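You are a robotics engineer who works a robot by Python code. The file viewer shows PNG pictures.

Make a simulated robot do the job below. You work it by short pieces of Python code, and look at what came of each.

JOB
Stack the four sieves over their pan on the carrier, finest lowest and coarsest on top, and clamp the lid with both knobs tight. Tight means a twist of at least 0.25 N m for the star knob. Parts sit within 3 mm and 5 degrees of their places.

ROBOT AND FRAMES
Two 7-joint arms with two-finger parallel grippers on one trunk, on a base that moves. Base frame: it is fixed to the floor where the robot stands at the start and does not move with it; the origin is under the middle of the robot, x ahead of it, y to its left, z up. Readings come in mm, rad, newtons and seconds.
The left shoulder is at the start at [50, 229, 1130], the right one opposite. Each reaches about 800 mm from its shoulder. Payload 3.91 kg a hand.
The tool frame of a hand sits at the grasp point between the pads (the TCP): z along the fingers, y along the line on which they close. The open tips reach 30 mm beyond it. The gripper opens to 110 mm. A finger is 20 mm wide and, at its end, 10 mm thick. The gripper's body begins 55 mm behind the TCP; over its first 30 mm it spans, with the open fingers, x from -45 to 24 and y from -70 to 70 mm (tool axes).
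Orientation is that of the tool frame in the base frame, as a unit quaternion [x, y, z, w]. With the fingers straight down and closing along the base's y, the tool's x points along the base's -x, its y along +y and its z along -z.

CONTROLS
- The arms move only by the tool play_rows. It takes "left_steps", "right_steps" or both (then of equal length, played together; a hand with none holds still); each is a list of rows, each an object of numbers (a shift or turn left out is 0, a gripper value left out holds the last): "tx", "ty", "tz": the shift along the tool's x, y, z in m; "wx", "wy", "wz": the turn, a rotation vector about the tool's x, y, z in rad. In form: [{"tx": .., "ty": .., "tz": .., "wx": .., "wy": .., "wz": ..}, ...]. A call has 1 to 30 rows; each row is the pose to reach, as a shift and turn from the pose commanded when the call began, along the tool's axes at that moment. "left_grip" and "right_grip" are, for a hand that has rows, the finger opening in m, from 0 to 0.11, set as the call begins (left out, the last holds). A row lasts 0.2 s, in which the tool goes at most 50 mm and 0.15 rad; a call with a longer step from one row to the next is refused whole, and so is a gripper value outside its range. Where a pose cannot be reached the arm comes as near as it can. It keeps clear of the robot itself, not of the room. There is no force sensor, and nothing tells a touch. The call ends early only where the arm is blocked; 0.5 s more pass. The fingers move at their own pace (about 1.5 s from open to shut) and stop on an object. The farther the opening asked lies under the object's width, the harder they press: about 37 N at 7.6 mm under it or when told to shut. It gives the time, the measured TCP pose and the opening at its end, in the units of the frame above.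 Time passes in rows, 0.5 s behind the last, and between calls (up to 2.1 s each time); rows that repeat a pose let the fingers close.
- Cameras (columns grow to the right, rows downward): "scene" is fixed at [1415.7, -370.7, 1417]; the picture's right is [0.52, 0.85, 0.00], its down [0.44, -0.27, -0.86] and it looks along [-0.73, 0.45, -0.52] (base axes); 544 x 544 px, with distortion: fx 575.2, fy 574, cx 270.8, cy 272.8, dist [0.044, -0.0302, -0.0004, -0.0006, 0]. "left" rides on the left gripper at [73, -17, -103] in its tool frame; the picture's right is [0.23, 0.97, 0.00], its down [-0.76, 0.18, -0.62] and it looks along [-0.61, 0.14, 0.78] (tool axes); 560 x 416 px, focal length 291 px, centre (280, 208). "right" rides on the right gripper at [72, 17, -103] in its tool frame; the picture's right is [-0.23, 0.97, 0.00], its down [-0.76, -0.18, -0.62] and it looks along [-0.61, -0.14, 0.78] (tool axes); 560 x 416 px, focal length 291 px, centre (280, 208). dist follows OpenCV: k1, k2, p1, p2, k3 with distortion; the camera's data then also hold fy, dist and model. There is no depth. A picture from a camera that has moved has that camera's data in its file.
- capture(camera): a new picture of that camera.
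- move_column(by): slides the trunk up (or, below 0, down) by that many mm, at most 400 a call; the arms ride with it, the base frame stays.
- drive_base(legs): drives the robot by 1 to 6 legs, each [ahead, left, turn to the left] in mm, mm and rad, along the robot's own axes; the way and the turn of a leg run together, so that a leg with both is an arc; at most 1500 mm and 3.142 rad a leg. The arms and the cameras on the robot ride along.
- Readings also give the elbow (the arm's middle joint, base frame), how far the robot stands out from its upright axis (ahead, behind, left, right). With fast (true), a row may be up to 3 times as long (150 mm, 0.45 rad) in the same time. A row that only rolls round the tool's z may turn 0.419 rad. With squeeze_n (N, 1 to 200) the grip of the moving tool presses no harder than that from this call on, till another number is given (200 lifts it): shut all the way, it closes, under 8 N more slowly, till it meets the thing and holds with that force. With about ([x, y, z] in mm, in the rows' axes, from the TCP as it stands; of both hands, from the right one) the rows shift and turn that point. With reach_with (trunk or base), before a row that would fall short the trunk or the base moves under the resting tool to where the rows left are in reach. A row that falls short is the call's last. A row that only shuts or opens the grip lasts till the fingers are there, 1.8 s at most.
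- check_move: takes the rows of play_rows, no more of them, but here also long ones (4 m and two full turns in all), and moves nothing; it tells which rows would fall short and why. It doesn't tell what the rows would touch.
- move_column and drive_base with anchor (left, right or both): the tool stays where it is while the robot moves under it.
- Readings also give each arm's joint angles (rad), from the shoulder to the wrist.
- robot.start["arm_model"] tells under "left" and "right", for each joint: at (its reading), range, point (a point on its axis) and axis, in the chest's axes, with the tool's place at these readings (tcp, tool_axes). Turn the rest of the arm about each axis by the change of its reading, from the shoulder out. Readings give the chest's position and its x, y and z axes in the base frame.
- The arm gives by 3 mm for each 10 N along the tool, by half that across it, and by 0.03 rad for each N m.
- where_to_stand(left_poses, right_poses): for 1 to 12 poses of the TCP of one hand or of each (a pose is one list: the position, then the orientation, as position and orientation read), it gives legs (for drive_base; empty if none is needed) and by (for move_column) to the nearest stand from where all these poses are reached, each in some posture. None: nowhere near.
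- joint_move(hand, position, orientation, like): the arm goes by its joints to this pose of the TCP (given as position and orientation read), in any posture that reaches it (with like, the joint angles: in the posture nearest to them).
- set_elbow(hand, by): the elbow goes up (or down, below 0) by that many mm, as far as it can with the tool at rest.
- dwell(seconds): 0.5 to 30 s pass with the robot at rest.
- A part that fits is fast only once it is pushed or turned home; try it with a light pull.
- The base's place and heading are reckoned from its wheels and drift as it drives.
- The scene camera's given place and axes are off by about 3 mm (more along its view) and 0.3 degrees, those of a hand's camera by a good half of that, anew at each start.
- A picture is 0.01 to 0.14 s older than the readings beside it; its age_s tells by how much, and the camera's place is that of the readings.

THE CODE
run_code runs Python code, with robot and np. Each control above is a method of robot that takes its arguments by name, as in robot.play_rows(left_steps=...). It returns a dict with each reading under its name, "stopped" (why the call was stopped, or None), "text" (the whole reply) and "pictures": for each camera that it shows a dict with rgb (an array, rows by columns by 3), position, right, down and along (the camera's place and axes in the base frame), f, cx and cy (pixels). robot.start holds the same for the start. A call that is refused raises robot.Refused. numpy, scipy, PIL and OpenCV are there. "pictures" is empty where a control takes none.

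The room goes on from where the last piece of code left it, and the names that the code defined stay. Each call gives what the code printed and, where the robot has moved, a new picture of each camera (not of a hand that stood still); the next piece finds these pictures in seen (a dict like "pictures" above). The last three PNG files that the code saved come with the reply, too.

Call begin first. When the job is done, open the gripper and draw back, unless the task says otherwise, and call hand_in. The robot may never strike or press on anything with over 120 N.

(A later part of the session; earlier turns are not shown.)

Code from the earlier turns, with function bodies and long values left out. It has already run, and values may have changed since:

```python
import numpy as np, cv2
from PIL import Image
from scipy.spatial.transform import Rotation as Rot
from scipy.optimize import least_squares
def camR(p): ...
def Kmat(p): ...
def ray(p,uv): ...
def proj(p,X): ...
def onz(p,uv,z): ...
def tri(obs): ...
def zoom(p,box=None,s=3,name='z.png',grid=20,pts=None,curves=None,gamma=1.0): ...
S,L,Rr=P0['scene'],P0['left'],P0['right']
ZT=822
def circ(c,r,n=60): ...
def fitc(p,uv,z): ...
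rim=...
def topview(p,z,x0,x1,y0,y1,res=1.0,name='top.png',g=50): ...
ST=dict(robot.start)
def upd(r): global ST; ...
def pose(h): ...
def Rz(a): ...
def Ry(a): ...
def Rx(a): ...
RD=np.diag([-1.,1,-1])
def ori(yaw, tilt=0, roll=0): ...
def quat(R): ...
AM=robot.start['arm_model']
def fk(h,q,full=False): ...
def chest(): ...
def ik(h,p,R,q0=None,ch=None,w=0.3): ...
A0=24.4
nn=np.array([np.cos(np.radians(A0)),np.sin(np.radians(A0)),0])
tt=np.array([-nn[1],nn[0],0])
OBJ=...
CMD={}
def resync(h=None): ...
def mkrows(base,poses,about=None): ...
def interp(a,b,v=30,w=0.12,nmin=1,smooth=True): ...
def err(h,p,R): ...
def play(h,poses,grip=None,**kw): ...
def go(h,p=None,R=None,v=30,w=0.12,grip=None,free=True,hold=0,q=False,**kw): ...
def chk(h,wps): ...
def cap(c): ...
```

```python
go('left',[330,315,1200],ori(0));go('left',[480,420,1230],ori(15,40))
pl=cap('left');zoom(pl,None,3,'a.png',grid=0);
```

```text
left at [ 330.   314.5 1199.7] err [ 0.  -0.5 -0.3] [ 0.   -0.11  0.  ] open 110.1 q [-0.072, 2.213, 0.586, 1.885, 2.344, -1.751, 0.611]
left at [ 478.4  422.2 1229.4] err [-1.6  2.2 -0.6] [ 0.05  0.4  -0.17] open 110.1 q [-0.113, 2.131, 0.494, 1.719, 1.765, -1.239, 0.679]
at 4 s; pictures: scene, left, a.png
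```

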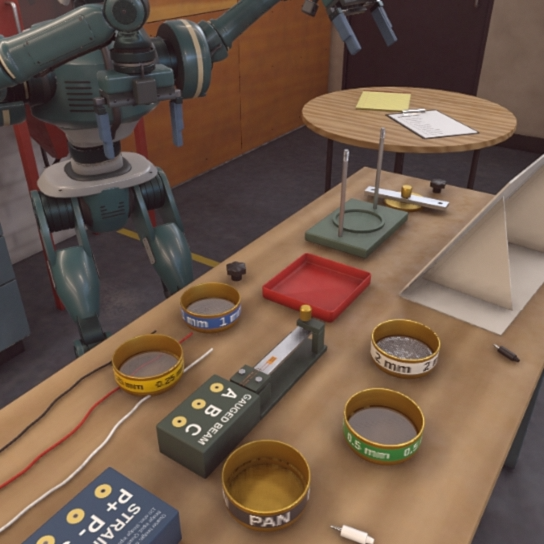

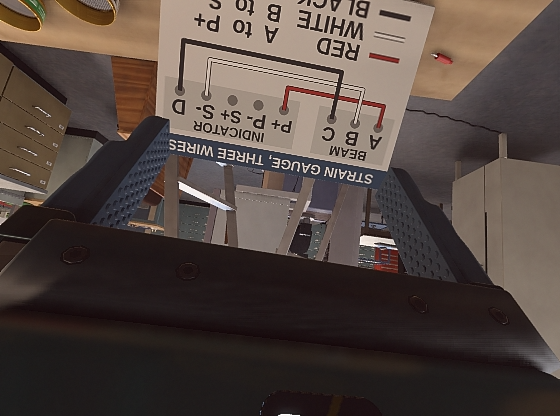

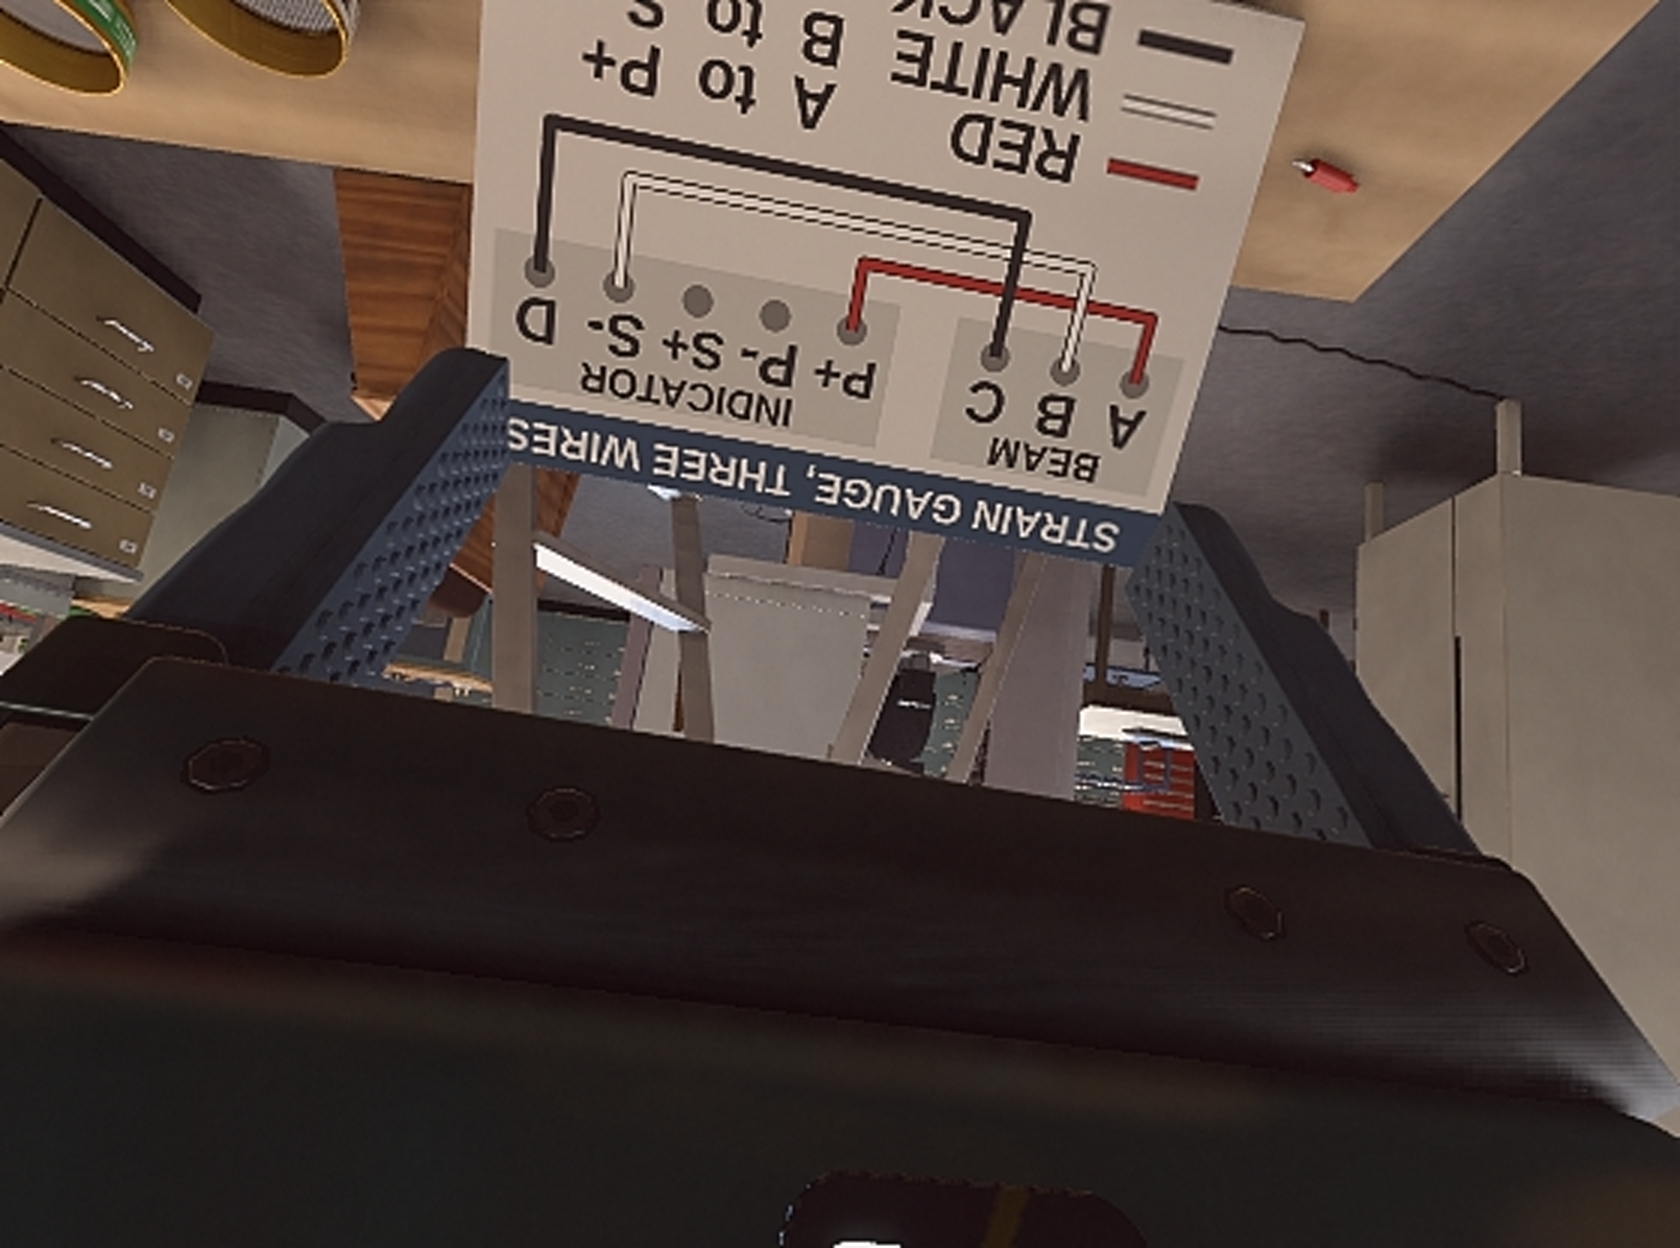

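```python
chk('right',[([400,-200,1080],ori(0,-35))])
go('right',[400,-200,1080],ori(0,-35))
pr=cap('right');zoom(pr,None,2,'a.png',grid=40,gamma=0.7);
```

```text
every row is in reach
right at [ 398.5 -200.1 1080.3] err [-1.5 -0.1  0.3] [ 0.18 -0.2  -0.18] open 110.2 q [2.032, 0.654, -1.913, 1.517, -0.749, 1.955, -2.26]
at 6 s; pictures: scene, right, a.png
```

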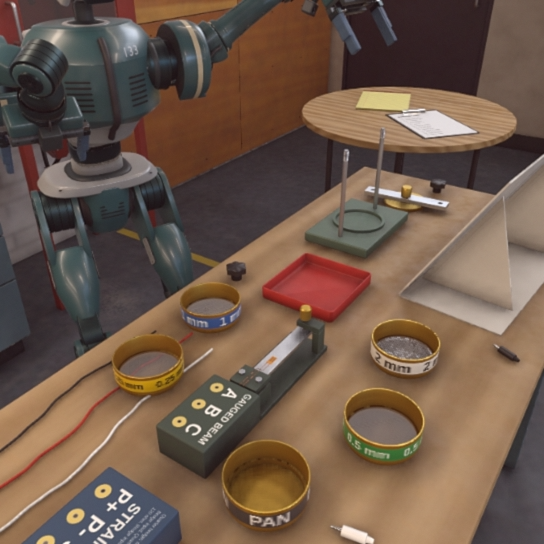

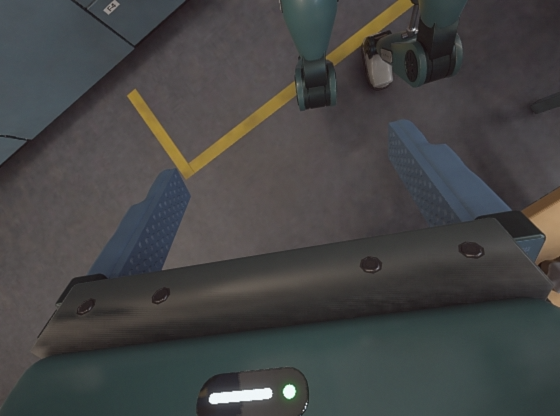

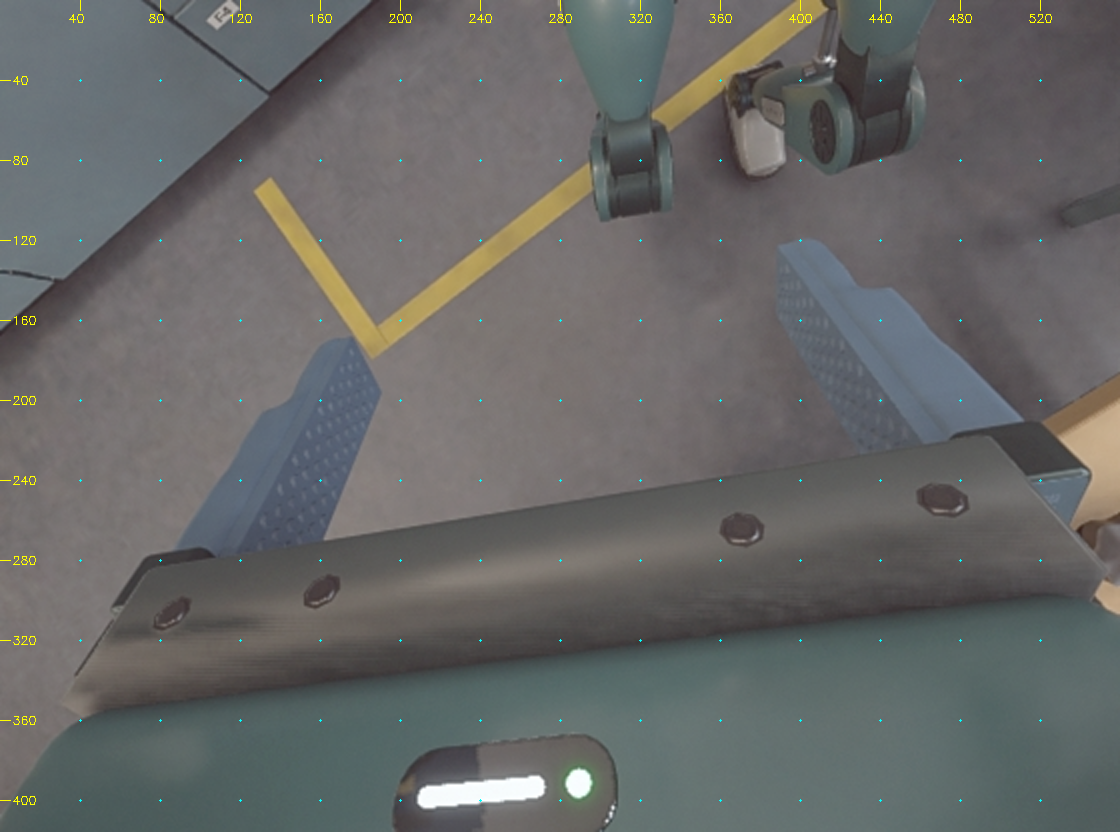

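```python
go('right',[300,-300,1220],ori(0,0))
go('left',[400,300,1200],ori(0,10))
def NT(n,t,z=0): return nn*n+tt*t+np.array([0,0,z])
def toNT(p): p=np.array(p,float);return np.array([p[:2]@nn[:2],p[:2]@tt[:2],p[2] if len(p)>2 else 0])
def basepose():
    x,y,h=ST['robot x, y, heading'];return toNT([x,y,0])[:2],np.degrees(h)-A0
def drive(n,t,hd=0,**kw):
    x,y,h=ST['robot x, y, heading'];g=NT(n,t)[:2]-[x,y]
    a=np.cos(h)*g[0]+np.sin(h)*g[1];l=-np.sin(h)*g[0]+np.cos(h)*g[1];dh=np.radians(A0+hd)-h
    legs=[]
    if np.hypot(a,l)>2: legs.append([float(a),float(l),0.])
    if abs(dh)>0.01: legs.append([0.,0.,float(dh)])
    r=upd(robot.drive_base(legs=legs,**kw));resync();print('base',basepose(),'chest z',ST['chest position'][2],'out',ST['stands out']);return r
r=drive(120,-75);print(r['text'])
```

```text
right at [ 300.1 -296.7 1221.6] err [0.1 3.3 1.6] [ 0.   -0.11  0.11] open 110.2 q [2.721, 1.093, -1.946, 1.92, -0.845, 2.007, -2.25]
left at [ 401.7  301.2 1200.1] err [1.7 1.2 0.1] [-0.01  0.02  0.11] open 110.1 q [-0.229, 2.3, 0.654, 1.773, 2.243, -1.55, 0.581]
base (array([122.  , -74.56]), np.float64(-0.3930683840185054)) chest z 1128.9 out [436.0, 295.0, 528.0, 563.0]
t: 12.5
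left_position: [385.7, 420.4, 1200.4]
left_orientation: [-0.209, 0.974, 0.017, 0.086]
left_opening: 110.1
left_joint angles: [-0.227, 2.299, 0.653, 1.777, 2.243, -1.548, 0.581]
left_elbow: [58.3, 440.6, 1334.0]
right_position: [536.9, -167.2, 1222.3]
right_orientation: [-0.21, 0.978, -0.001, 0.0]
right_opening: 110.2
right_joint angles: [2.719, 1.091, -1.944, 1.916, -0.845, 2.011, -2.251]
right_elbow: [455.1, -420.4, 1273.8]
trunk travel left (down, up): [-350.0, 153.0]
robot x, y, heading: [141.9, -17.5, 0.419]
stands out: [436.0, 295.0, 528.0, 563.0]
chest position: [141.3, -18.8, 1128.9]
chest axes: [[0.9128, 0.4084, 0.0001], [-0.4084, 0.9128, -0.0005], [-0.0002, 0.0004, 1.0]]
at 13 s; pictures: scene, right, left
```

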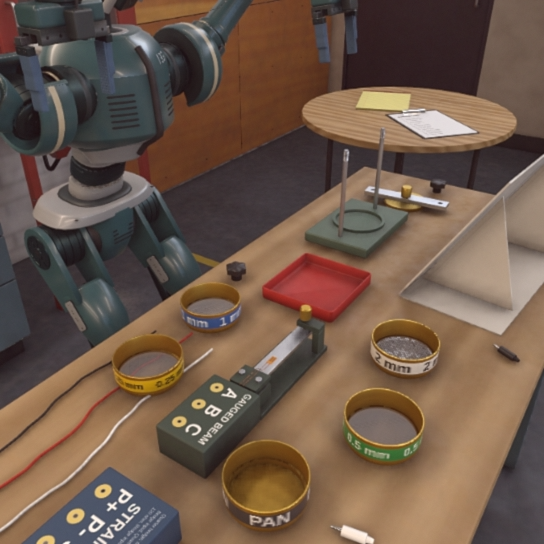

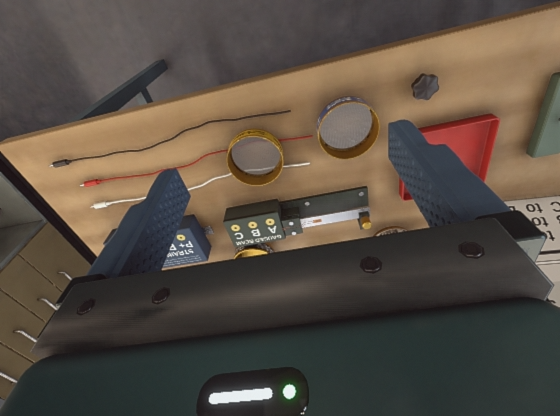

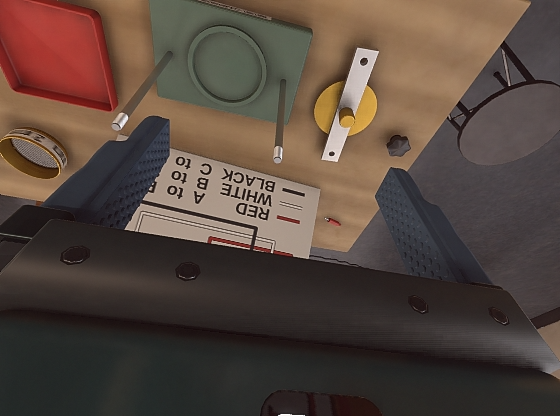

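```python
def O(yaw=0,tilt=0,roll=0): return ori(A0+yaw,tilt,roll)
def goN(h,n,t,z,R=None,**kw):
    r=go(h,NT(n,t,z),R,q=True,**kw)
    e,ew=err(h,*CMD[h]);print(h,'NT',toNT(pose(h)[0]),'err',toNT(e),ew,'open',ST[h+'_opening'],'q',np.round(ST[h+'_joint angles'],2));return r
V={}
def snap(name,h='left',d=0.5):
    if d: upd(robot.dwell(seconds=d))
    p=dict(cap(h))
    if h!='scene': p['tcp']=pose(h);p['hand']=h
    V[name]=p;return p
snap('c0')
goN('left',480,154,1100,O(0,5));snap('c1')
goN('left',490,154,930,O(0,25));snap('c2')
zoom(V['c1'],(100,0,460,280),4,'a.png');
c=zoom(V['c2'],(60,60,500,280),3,'b.png',grid=0);Image.fromarray(c[::-1,::-1]).save('b.png')
```

```text
left NT [ 478.56  153.52 1098.7 ] err [-1.44 -0.48 -1.3 ] [ 0.15 -0.25 -0.  ] open 110.1 q [-0.3   2.35  0.63  2.13  2.23 -1.29  0.87]
left NT [490.54 154.01 929.6 ] err [ 0.54  0.01 -0.4 ] [-0.05  0.28  0.1 ] open 110.1 q [-0.68  2.32  0.43  2.47  1.1  -0.85  1.64]
at 18 s; pictures: scene, left, a.png, b.png
```

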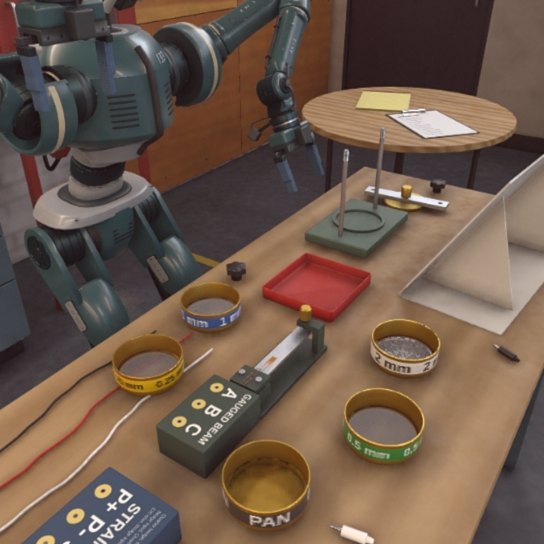

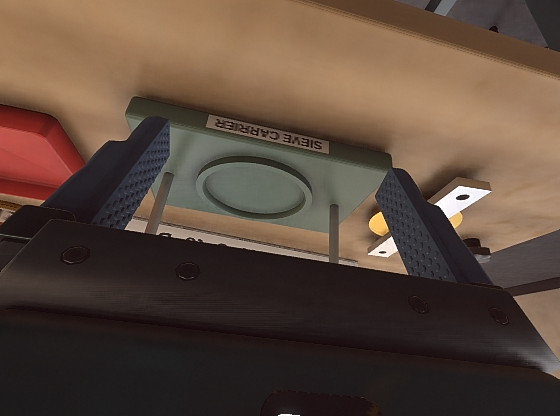

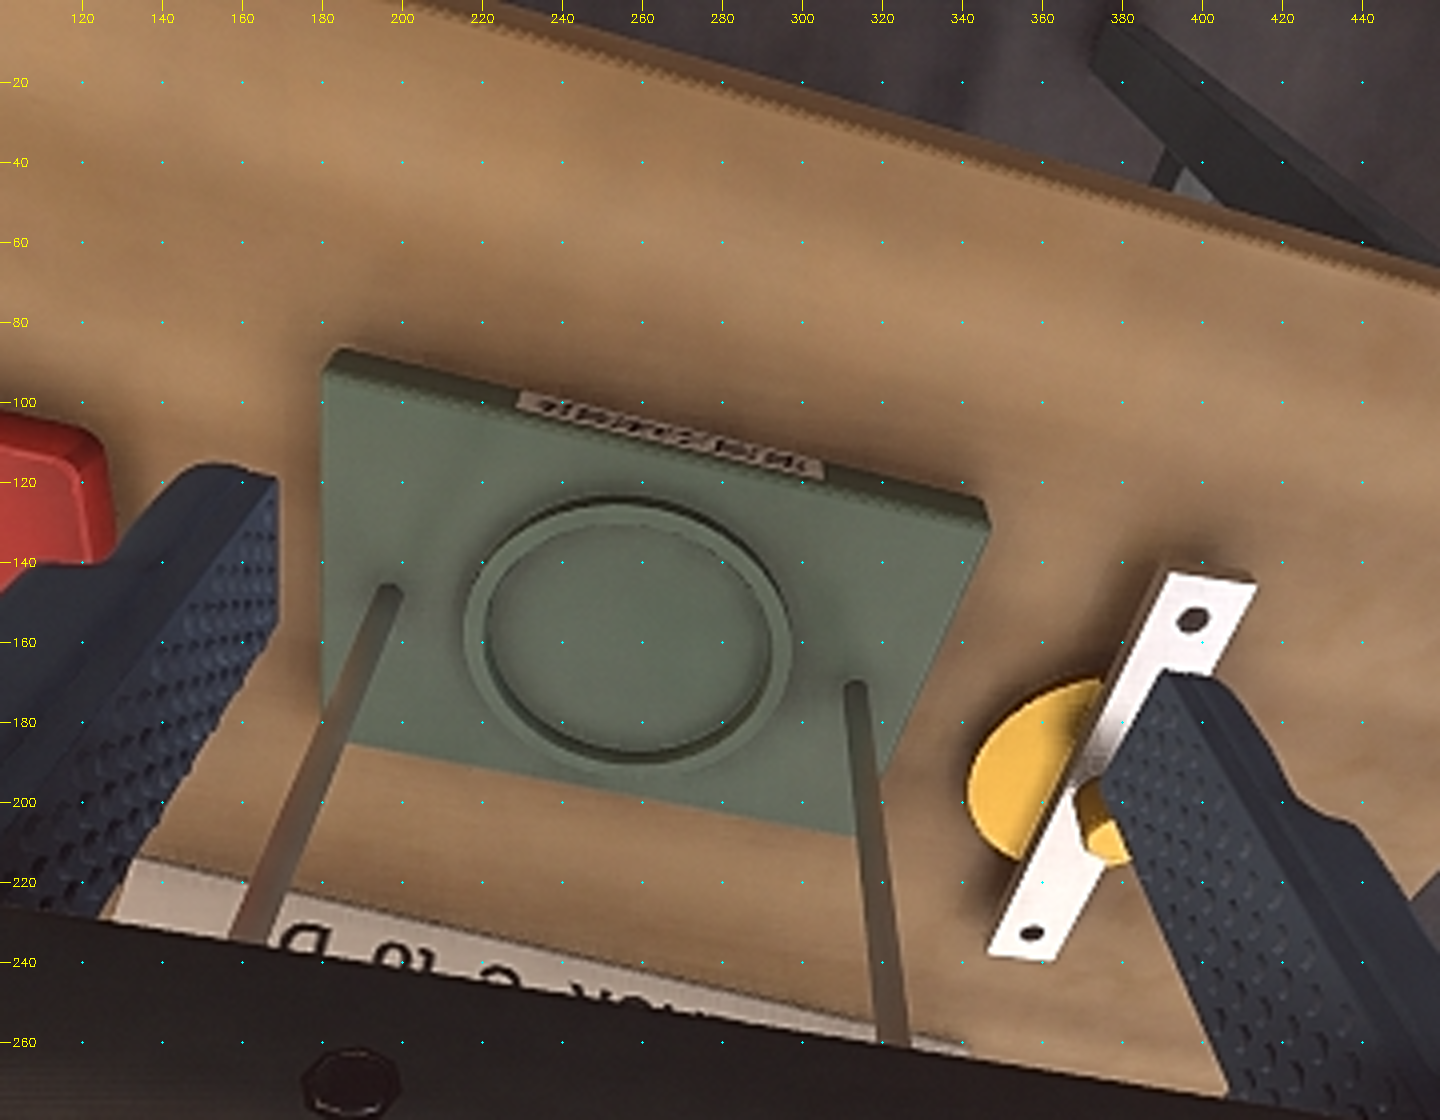

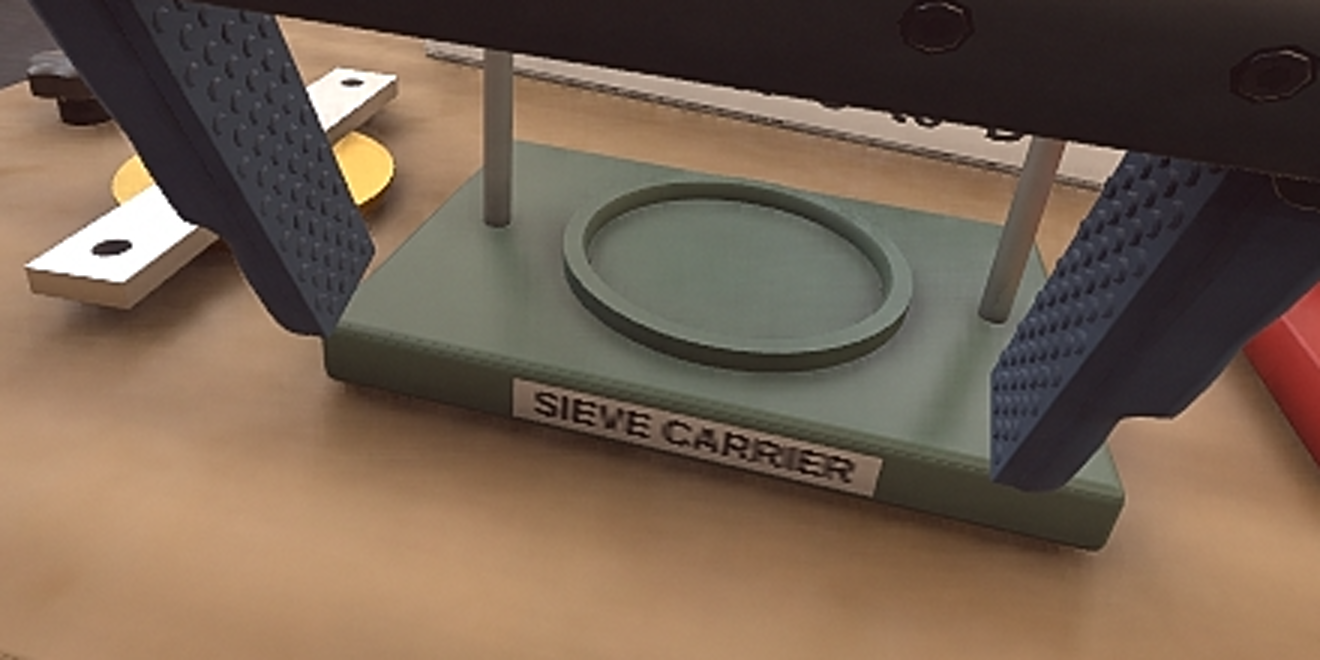

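```python
goN('left',480,154,1110,O(0,5))
views=[(620,200,1110,O(0,0)),(600,280,1110,O(40,0)),(600,300,1110,O(80,0)),(620,260,1110,O(-40,0)),(620,220,1110,O(-80,0)),(560,300,1100,O(0,15))]
q=ST['left_joint angles']
for n,t,z,R in views:
    q,e=ik('left',NT(n,t,z),R,q);print(q,e)
chk('left',[(NT(n,t,z),R) for n,t,z,R in views]);
```

```text
left NT [ 478.27  155.29 1112.1 ] err [-1.73  1.29  2.1 ] [-0.01 -0.04 -0.14] open 110.1 q [-0.3   2.34  0.65  2.11  2.25 -1.33  0.86]
[-0.67  2.52  0.69  1.46  2.29 -1.45  0.47] 0.0007740855210491334
[-0.53  2.42  0.47  1.48  2.3  -1.44  0.99] 0.00036429269285888154
[-0.48  2.48  0.32  1.45  2.4  -1.39  1.57] 0.0003411993761847975
[-0.67  2.41  0.68  1.41  2.21 -1.51 -0.34] 0.0011824260018719866
[-0.73  2.43  0.81  1.44  2.18 -1.53 -0.91] 0.0003369291897138831
[-0.24  2.12  0.39  1.84  2.   -1.28  0.46] 0.0029842285582070576
every row is in reach
at 20 s; pictures: scene, left
```

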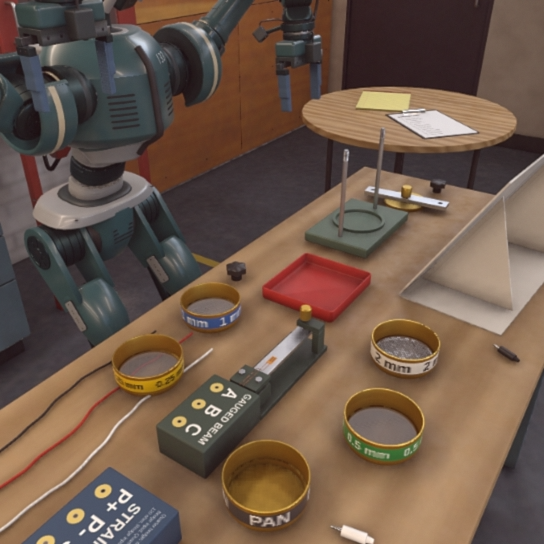

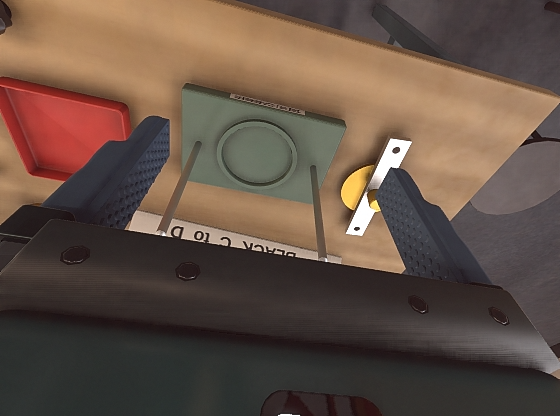

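```python
views=[(600,160,1110,O(0,0)),(590,290,1100,O(0,0)),(600,240,1110,O(45,0)),(660,230,1110,O(85,0)),(600,320,1110,O(-45,0)),(640,310,1110,O(-85,0)),(560,300,1100,O(0,18)),(660,290,1110,O(0,-12))]
for i,(n,t,z,R) in enumerate(views):
    goN('left',n,t,z,R);snap('k%d'%i)
def sheet(names,name='a.png',cols=3,box=(0,0,560,300),s=1):
    ims=[cv2.resize(V[k]['rgb'][box[1]:box[3],box[0]:box[2]],None,fx=s,fy=s,interpolation=cv2.INTER_CUBIC) for k in names]
    while len(ims)%cols: ims.append(ims[0]*0)
    Image.fromarray(np.vstack([np.hstack(ims[i:i+cols]) for i in range(0,len(ims),cols)])).save(name)
sheet(['k%d'%i for i in range(8)]+['c0'])
for k,p in V.items():
    a,R=p['tcp'];print(k,R.T@(p['position']-a),np.degrees(Rot.from_matrix(R.T@camR(p).T).as_rotvec()))
```

```text
left NT [ 600.2   160.71 1109.  ] err [ 0.2   0.71 -1.  ] [ 0.14 -0.09  0.2 ] open 110.1 q [-0.77  2.46  0.94  1.56  2.16 -1.53  0.68]
left NT [ 592.42  288.32 1100.1 ] err [ 2.42 -1.68  0.1 ] [-0.22 -0.05 -0.16] open 110.1 q [-0.71  2.21  0.83  1.52  2.05 -1.61  0.41]
left NT [ 598.75  240.32 1109.7 ] err [-1.25  0.32 -0.3 ] [ 0.12  0.22 -0.02] open 110.1 q [-0.68  2.35  0.78  1.53  2.15 -1.54  1.27]
left NT [ 659.23  231.55 1110.5 ] err [-0.77  1.55  0.5 ] [-0.25  0.04  0.3 ] open 110.1 q [-0.83  2.52  0.8   1.22  2.21 -1.55  1.84]
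left NT [ 601.98  319.56 1110.1 ] err [ 1.98 -0.44  0.1 ] [-0.02 -0.11 -0.13] open 110.1 q [-0.81  2.16  0.98  1.41  1.95 -1.7  -0.45]
left NT [ 639.07  310.31 1109.  ] err [-0.93  0.31 -1.  ] [-0.   -0.   -0.17] open 110.1 q [-0.9   2.29  1.    1.24  1.98 -1.68 -1.2 ]
left NT [ 559.37  299.47 1099.4 ] err [-0.63 -0.53 -0.6 ] [-0.02 -0.14  0.26] open 110.1 q [-0.55  1.89  0.87  1.89  1.76 -1.48  0.57]
left NT [ 659.75  288.85 1111.8 ] err [-0.25 -1.15  1.8 ] [ 0.   -0.02 -0.13] open 110.1 q [-1.    2.55  0.91  0.87  2.15 -1.86  0.14]
c0 [  72.39  -15.83 -103.32] [-32.63 -25.84  73.73]
c1 [  72.65  -17.93 -104.78] [-32.52 -25.67  73.58]
c2 [  71.47  -17.93 -104.28] [-32.56 -25.64  73.72]
k0 [  71.51  -17.75 -105.03] [-32.48 -25.73  73.69]
k1 [  72.3   -16.28 -102.1 ] [-32.42 -25.82  73.77]
k2 [  71.32  -16.8  -104.11] [-32.53 -25.81  73.72]
k3 [  72.78  -18.05 -102.91] [-32.49 -25.82  73.88]
k4 [  73.22  -17.28 -103.55] [-32.52 -25.71  73.72]
k5 [  72.7  -16.5 -102.7] [-32.65 -25.7   73.93]
k6 [  71.42  -17.38 -103.88] [-32.46 -25.86  73.69]
k7 [  73.39  -16.82 -103.68] [-32.6  -25.79  73.73]
at 43 s; pictures: scene, left, a.png
```

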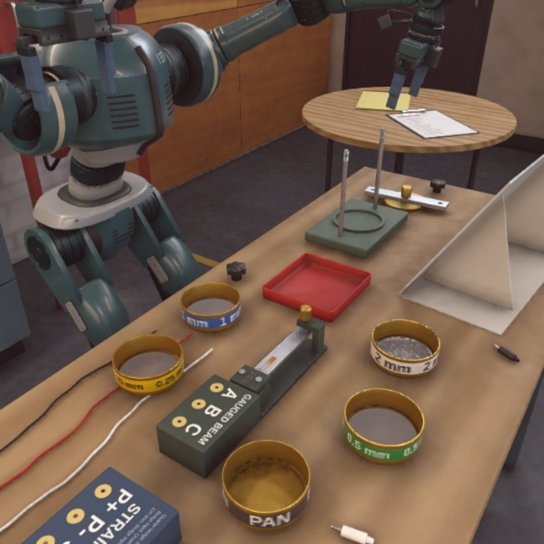

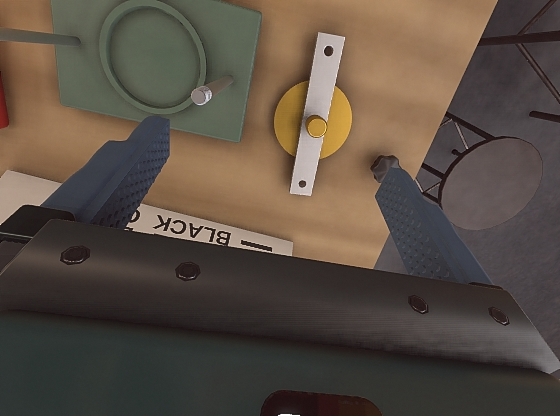

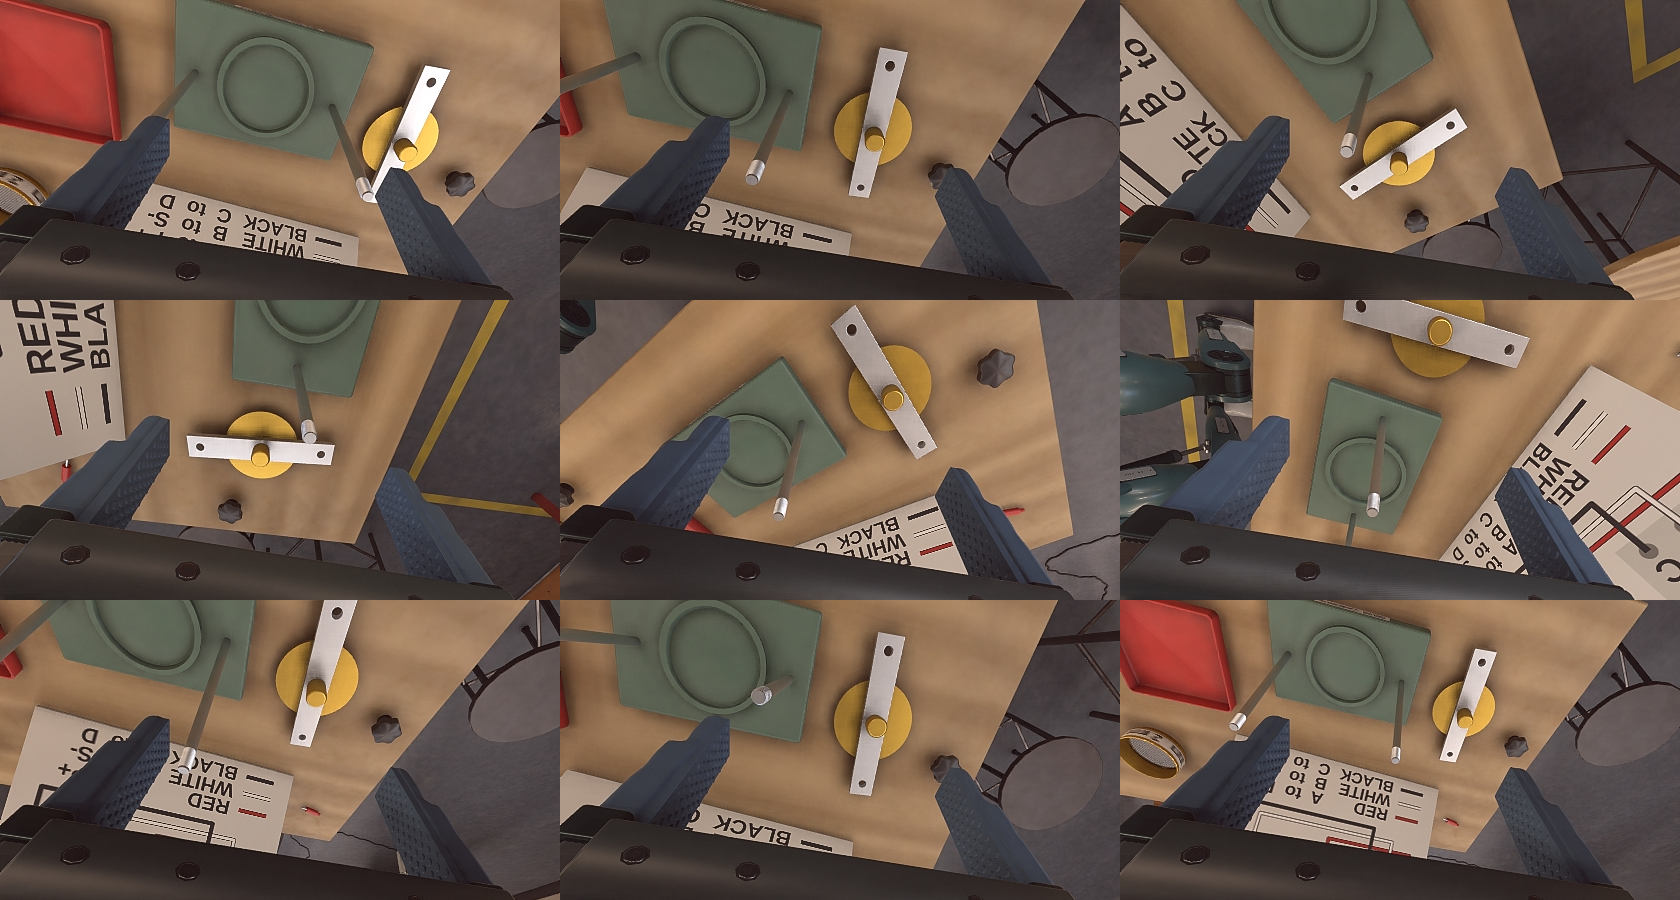

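```python
def holec(p,X,rad=9):
    u,v=proj(p,X)[0]
    if not(8<u<552 and 3<v<290): return None
    g=p['rgb'].astype(float).mean(2)
    m=(g<110).astype(np.uint8)
    n,lab,st,ce=cv2.connectedComponentsWithStats(m)
    best=None
    for i in range(1,n):
        d=np.hypot(*(ce[i]-[u,v]))
        if 8<st[i,4]<600 and d<rad and(best is None or d<best[0]): best=(d,i)
    if best is None: return None
    mk=(lab==best[1]).astype(np.uint8);d1=cv2.dilate(mk,np.ones((3,3)));d2=cv2.dilate(d1,np.ones((3,3)))
    wh=np.median(g[(d2>0)&(d1==0)]);bk=np.median(g[mk>0])
    w=np.clip((wh-g)/(wh-bk),0,1)*d1
    yy,xx=np.mgrid[:g.shape[0],:g.shape[1]]
    return np.array([(w*xx).sum(),(w*yy).sum()])/w.sum(),w.sum()
H1=tri([(V['k1'],(329.5,66)),(V['k3'],(320.5,154))])[0];H2=tri([(V['k1'],(300.5,187.5)),(V['k3'],(200,147))])[0]
print(toNT(H1),toNT(H2),np.linalg.norm(H1-H2))
OB=[]
for k in V:
    for j,H in enumerate((H1,H2)):
        r=holec(V[k],H)
        if r is not None: OB.append((k,j,r[0]))
for j in(0,1):
    X,res=tri([(V[k],uv) for k,jj,uv in OB if jj==j]);print(toNT(X),list(zip([k for k,jj,uv in OB if jj==j],res)))
# repeated small moves: noise of readings and of the camera place
resync('left');p0,R0=CMD['left']
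for dz in(0,10,20,10,0,10,0):
    go('left',p0+[0,0,dz],R0,free=False,q=True,hold=2);p=cap('left');print(dz,pose('left')[0]-p0,p['position']-V['k7']['position'],p['along']*1000,ST['left_joint angles'],ST['chest position'])
```

```text
[584.83 344.53 840.26] [754.42 357.32 841.09] 170.0822694836006
[584.71 344.84 841.2 ] [('c0', [-0.4, -0.7]), ('c1', [0.6, 0.2]), ('c2', [0.4, -0.6]), ('k0', [-0.0, -0.2]), ('k1', [0.6, 1.0]), ('k2', [0.1, -0.9]), ('k3', [0.4, 0.2]), ('k4', [-0.2, 1.0]), ('k5', [-1.1, 0.6]), ('k6', [0.5, 0.5]), ('k7', [0.1, 1.7])]
[754.55 357.32 841.09] [('c0', [-0.3, -0.4]), ('c1', [0.4, 0.2]), ('c2', [0.4, -0.4]), ('k1', [0.5, 0.9]), ('k2', [0.2, -0.8]), ('k3', [0.6, -0.0]), ('k4', [-0.4, 0.7]), ('k5', [-0.7, 0.4]), ('k6', [0.5, 0.1]), ('k7', [-0.1, 1.2])]
0 [0. 0. 0.] [0.  0.  0.1] [ 334.5  310.2 -889.8] [-0.995, 2.545, 0.904, 0.869, 2.15, -1.855, 0.143] [141.5, -18.4, 1130.0]
10 [-0.5  0.5 10. ] [1.5 0.7 9.7] [ 334.4  309.4 -890.2] [-0.988, 2.557, 0.906, 0.841, 2.152, -1.878, 0.133] [141.5, -18.3, 1130.0]
20 [ 0.3  1.3 19.1] [ 1.   1.6 19. ] [ 335.2  310.9 -889.3] [-0.998, 2.56, 0.96, 0.813, 2.115, -1.915, 0.131] [141.4, -18.5, 1130.4]
10 [0.6 1.8 9.4] [1.9 0.5 8.9] [ 334.4  309.8 -890.1] [-1.005, 2.546, 0.956, 0.845, 2.114, -1.892, 0.145] [141.4, -18.5, 1130.4]
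0 [ 1.5  0.6 -1. ] [ 1.2 -0.1  0.2] [ 334.1  309.7 -890.2] [-1.014, 2.534, 0.955, 0.871, 2.114, -1.869, 0.155] [141.4, -18.5, 1130.4]
10 [0.1 0.2 9.3] [ 1.   0.7 10. ] [ 334.9  311.8 -889.1] [-1.004, 2.546, 0.956, 0.843, 2.115, -1.892, 0.143] [141.5, -18.3, 1130.3]
0 [ 0.1  2.7 -1.2] [ 1.5  1.4 -1.4] [ 334.5  311.4 -889.5] [-1.016, 2.532, 0.953, 0.869, 2.112, -1.868, 0.152] [141.4, -18.5, 1130.4]
at 48 s; pictures: scene
```

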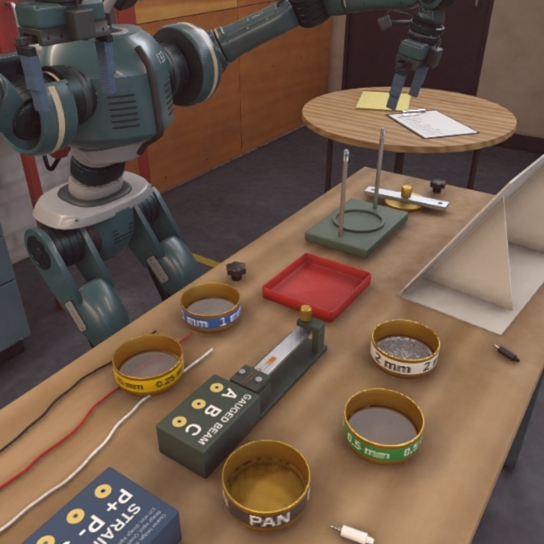

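```python
ks=list(V.keys())
MT=np.mean([V[k]['tcp'][1].T@(V[k]['position']-V[k]['tcp'][0]) for k in ks],0)
MR=Rot.from_matrix([V[k]['tcp'][1].T@camR(V[k]).T for k in ks]).mean().as_matrix() # cam->tool
print(MT,MR.T*100)
def toolcam(MT,MR): return dict(position=MT,right=MR[:,0],down=MR[:,1],along=MR[:,2],f=290.9,cx=280.,cy=208.)
TC=toolcam(MT,MR)
cor=[(sx*10,sy*55,30) for sx in(1,-1) for sy in(1,-1)]
print(proj(TC,cor))
a=zoom(V['k1'],(130,100,190,170),10,'a.png',grid=10,pts=proj(TC,cor),gamma=0.7);b=zoom(V['c1'],(360,150,420,220),10,'a.png',grid=10,pts=proj(TC,cor),gamma=0.7)
Image.fromarray(np.hstack([a,b])).save('a.png')
RT2=tri([(V['k1'],(192,179)),(V['k3'],(309.5,138)),(V['k5'],(252,212))])[0];print(toNT(RT2))
ims=[]
for k in['k0','k1','k2','k3','k4','k5','k7','c0']:
    u,v=proj(V[k],RT2)[0];u=int(u);v=int(v);ims.append(zoom(V[k],(u-20,v-25,u+20,v+15),10,'b.png',grid=5,pts=proj(V[k],RT2)))
Image.fromarray(np.vstack([np.hstack(ims[:4]),np.hstack(ims[4:])])).save('b.png')
```

```text
[  72.29  -17.14 -103.67] [[ 22.77  97.37  -0.05]
 [-76.16  17.78 -62.32]
 [-60.67  14.23  78.21]]
[[386.74 164.08]
 [171.41 117.52]
 [370.83 194.22]
 [171.36 154.6 ]]
[ 639.91  236.94 1034.41]
at 48 s; pictures: a.png, b.png
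```

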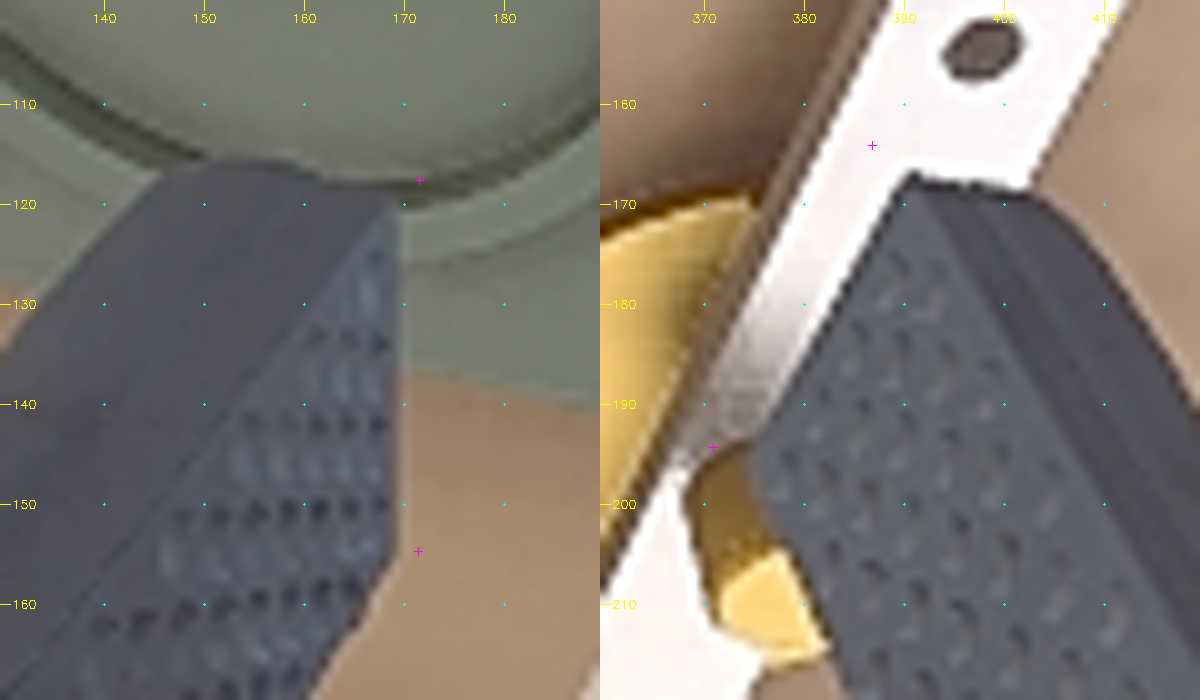

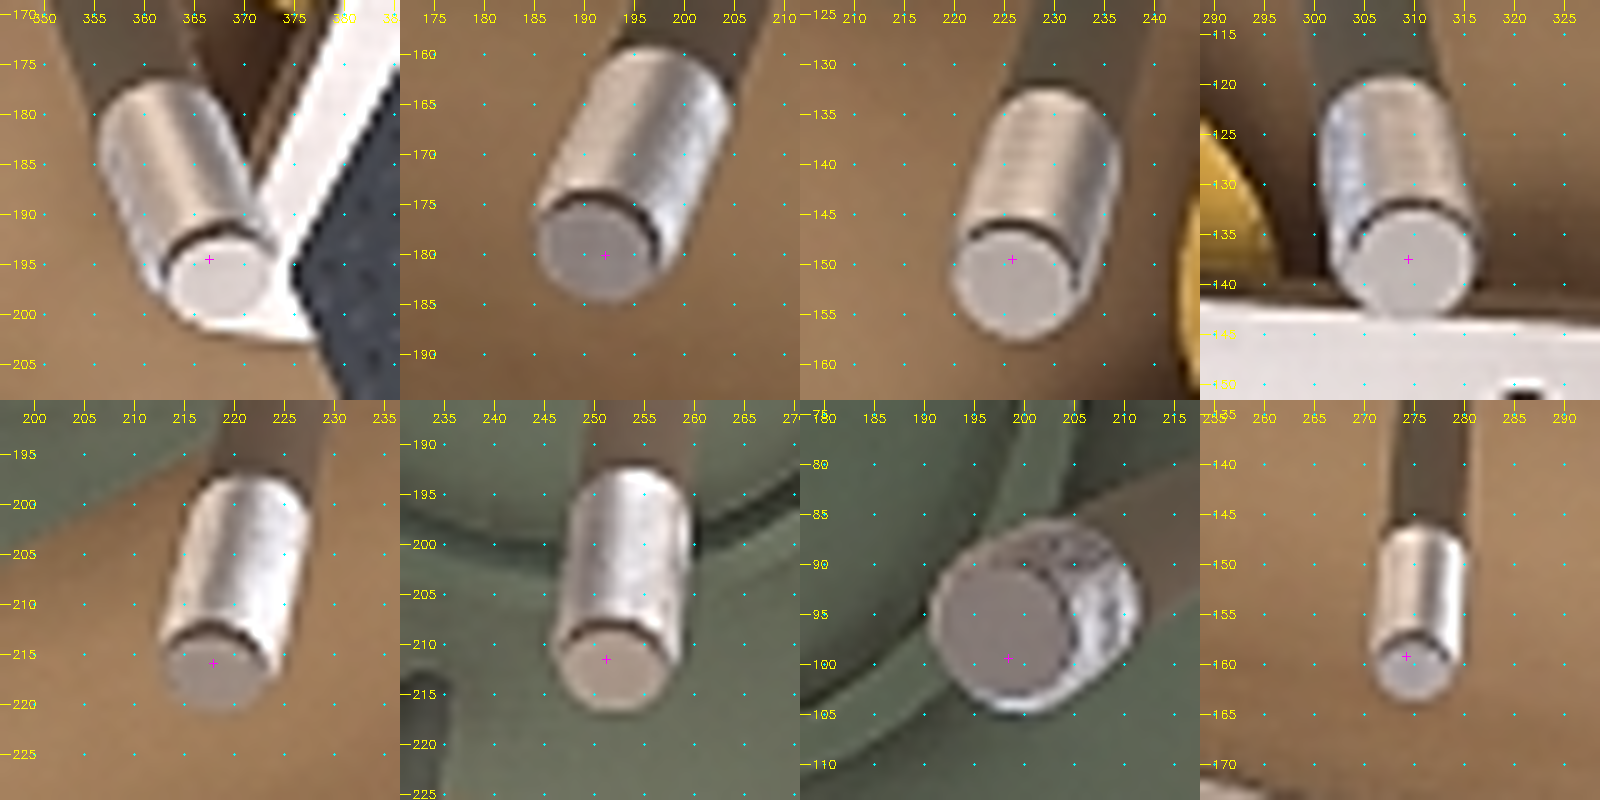

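```python
OB2=OB+[(k,2,np.array(uv)) for k,uv in dict(k0=(367.7,196.7),k1=(191.4,179.5),k2=(226,152),k3=(310,138),k4=(218,217),k5=(251.8,212.8),k7=(197.6,96.5),c0=(274.8,160.6)).items()]
MT0,MR0=MT.copy(),MR.copy()
def toolpose(p):
    # mean of the TCP reading and the pose behind the camera reading
    a,R=p['tcp'];R2=camR(p).T@MR0.T
    Rm=Rot.from_matrix([R,R2]).mean(weights=[1,1.5]).as_matrix()
    return (a+p['position']-Rm@MT0)/2,Rm
def mkcam(tp,MT,MR,rgb=None):
    a,R=tp;C=R@MR
    return dict(position=a+R@MT,right=C[:,0],down=C[:,1],along=C[:,2],f=290.9,cx=280.,cy=208.,rgb=rgb,tp=tp)
def BA(OB2,X0,fitc=True):
    ks=sorted(set(o[0] for o in OB2));TP={k:toolpose(V[k]) for k in ks};nx=len(X0)
    def f(x):
        mt=MT0+x[:3];mr=Rot.from_rotvec(np.radians(x[3:6])).as_matrix()@MR0
        X=x[8:8+3*nx].reshape(-1,3);d=x[8+3*nx:].reshape(-1,6);res=[x[:3]/1.8,x[3:6]/0.2,x[6:8]/(0.5 if fitc else 0.001),(d/[.45,.45,.45,.05,.05,.05]).ravel()]
        cams={k:mkcam((TP[k][0]+d[i,:3],Rot.from_rotvec(np.radians(d[i,3:])).as_matrix()@TP[k][1]),mt,mr) for i,k in enumerate(ks)}
        for k,j,uv in OB2: res.append((proj(cams[k],X[j])[0]+x[6:8]-uv)/0.2)
        return np.concatenate(res)
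    r=least_squares(f,np.r_[np.zeros(8),np.ravel(X0),np.zeros(6*len(ks))])
    sd=np.sqrt(np.diag(np.linalg.inv(r.jac.T@r.jac)))
    print('mount',r.x[:8],'sd',sd[:8],'cost',r.cost,'res',r.fun[-2*len(OB2):].std()*0.2)
    print([toNT(X) for X in r.x[8:8+3*nx].reshape(-1,3)]);print(r.x[8+3*nx:].reshape(-1,6).std(0))
    return r.x
x=BA(OB2,[H1,H2,RT2]);x=BA(OB2,[H1,H2,RT2],False)
```

```text
mount [-0.98 -1.05 -0.2  -0.13  0.02 -0.17 -0.21  0.17] sd [0.48 0.38 1.07 0.07 0.09 0.11 0.38 0.43] cost 11.18954478485027 res 0.06539200610099331
[array([584.52, 344.58, 842.27]), array([753.87, 357.58, 842.19]), array([ 639.7 ,  236.86, 1037.25])]
[0.18 0.35 0.21 0.02 0.01 0.01]
mount [-0.93 -1.04 -0.13 -0.16  0.05 -0.18 -0.    0.  ] sd [0.47 0.38 1.07 0.04 0.06 0.11 0.   0.  ] cost 11.431839043004167 res 0.06608032983381783
[array([584.5 , 344.6 , 842.28]), array([753.88, 357.58, 842.23]), array([ 639.69,  236.86, 1037.23])]
[0.18 0.35 0.21 0.02 0.01 0.01]
at 48 s; pictures: none, as the robot has not moved
```

```python
MT=MT0+np.array([-0.95,-1.05,-0.2]);MR=Rot.from_rotvec(np.radians([-0.15,0.04,-0.18])).as_matrix()@MR0
TC=toolcam(MT,MR)
fc=[(390.7,166.8),(169.2,118.5),(374.6,195.7),(169.3,155.5)]
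for z in(26,27,28,30): 
    X=onz(TC,fc,z);print(z,X[:,:2].ravel(),X.mean(0))
def C(k):
    p=V[k]
    if p.get('hand')=='left': return mkcam(toolpose(p),MT,MR,p['rgb'])
    return p
from scipy.ndimage import map_coordinates,gaussian_filter
def gripmask(op=110):
    # region of the left picture free of the gripper
    m=np.ones((416,560),np.uint8)
    cv2.fillPoly(m,[np.array([(0,206),(72,206),(72,218),(470,278),(560,284),(560,416),(0,416)],np.int32)],0)
    for s in(1,-1):
        P=[(x,s*y,z) for x in(-11.5,11.5) for y,z in((op/2-0.5,29),(op/2+11.5,29),(op/2-0.5,-60),(op/2+11.5,-60))]
        cv2.fillConvexPoly(m,cv2.convexHull(proj(TC,P).astype(np.float32)).astype(np.int32),0)
        P=[(x,s*y,z) for x in(-11.5,11.5) for y,z in((op/2,5),(op/2+16,5),(op/2,-60),(op/2+17,-60))]
        cv2.fillConvexPoly(m,cv2.convexHull(proj(TC,P).astype(np.float32)).astype(np.int32),0)
    return cv2.erode(m,np.ones((5,5)),borderValue=0)
p=dict(C('k1'));p['rgb']=(p['rgb']*(0.4+0.6*gripmask()[...,None])).astype(np.uint8);zoom(p,None,2,'a.png',gamma=0.6);
for k in ['k0','k1','k7']:
    pass
cc=NT(639.5,152,849)
a=zoom(C('k0'),(200,20,330,150),6,'b.png',grid=10,curves=[proj(C('k0'),circ(cc,r,40)) for r in(52,59)])
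b=zoom(C('c2'),(190,130,320,260),6,'b.png',grid=10,curves=[proj(C('c2'),circ(cc,r,40)) for r in(52,59)])
Image.fromarray(np.hstack([a,b])).save('b.png')
```

```text
26 [ 10.07  55.21  10.15 -55.39  -8.84  55.01  -9.29 -55.34] [ 0.52 -0.13 26.  ]
27 [  9.6   55.78   9.68 -55.67  -9.46  55.58  -9.91 -55.62] [-0.02  0.01 27.  ]
28 [  9.12  56.34   9.21 -55.96 -10.07  56.14 -10.53 -55.91] [-0.57  0.15 28.  ]
30 [  8.18  57.47   8.27 -56.53 -11.31  57.27 -11.77 -56.48] [-1.66  0.43 30.  ]
at 48 s; pictures: a.png, b.png
```

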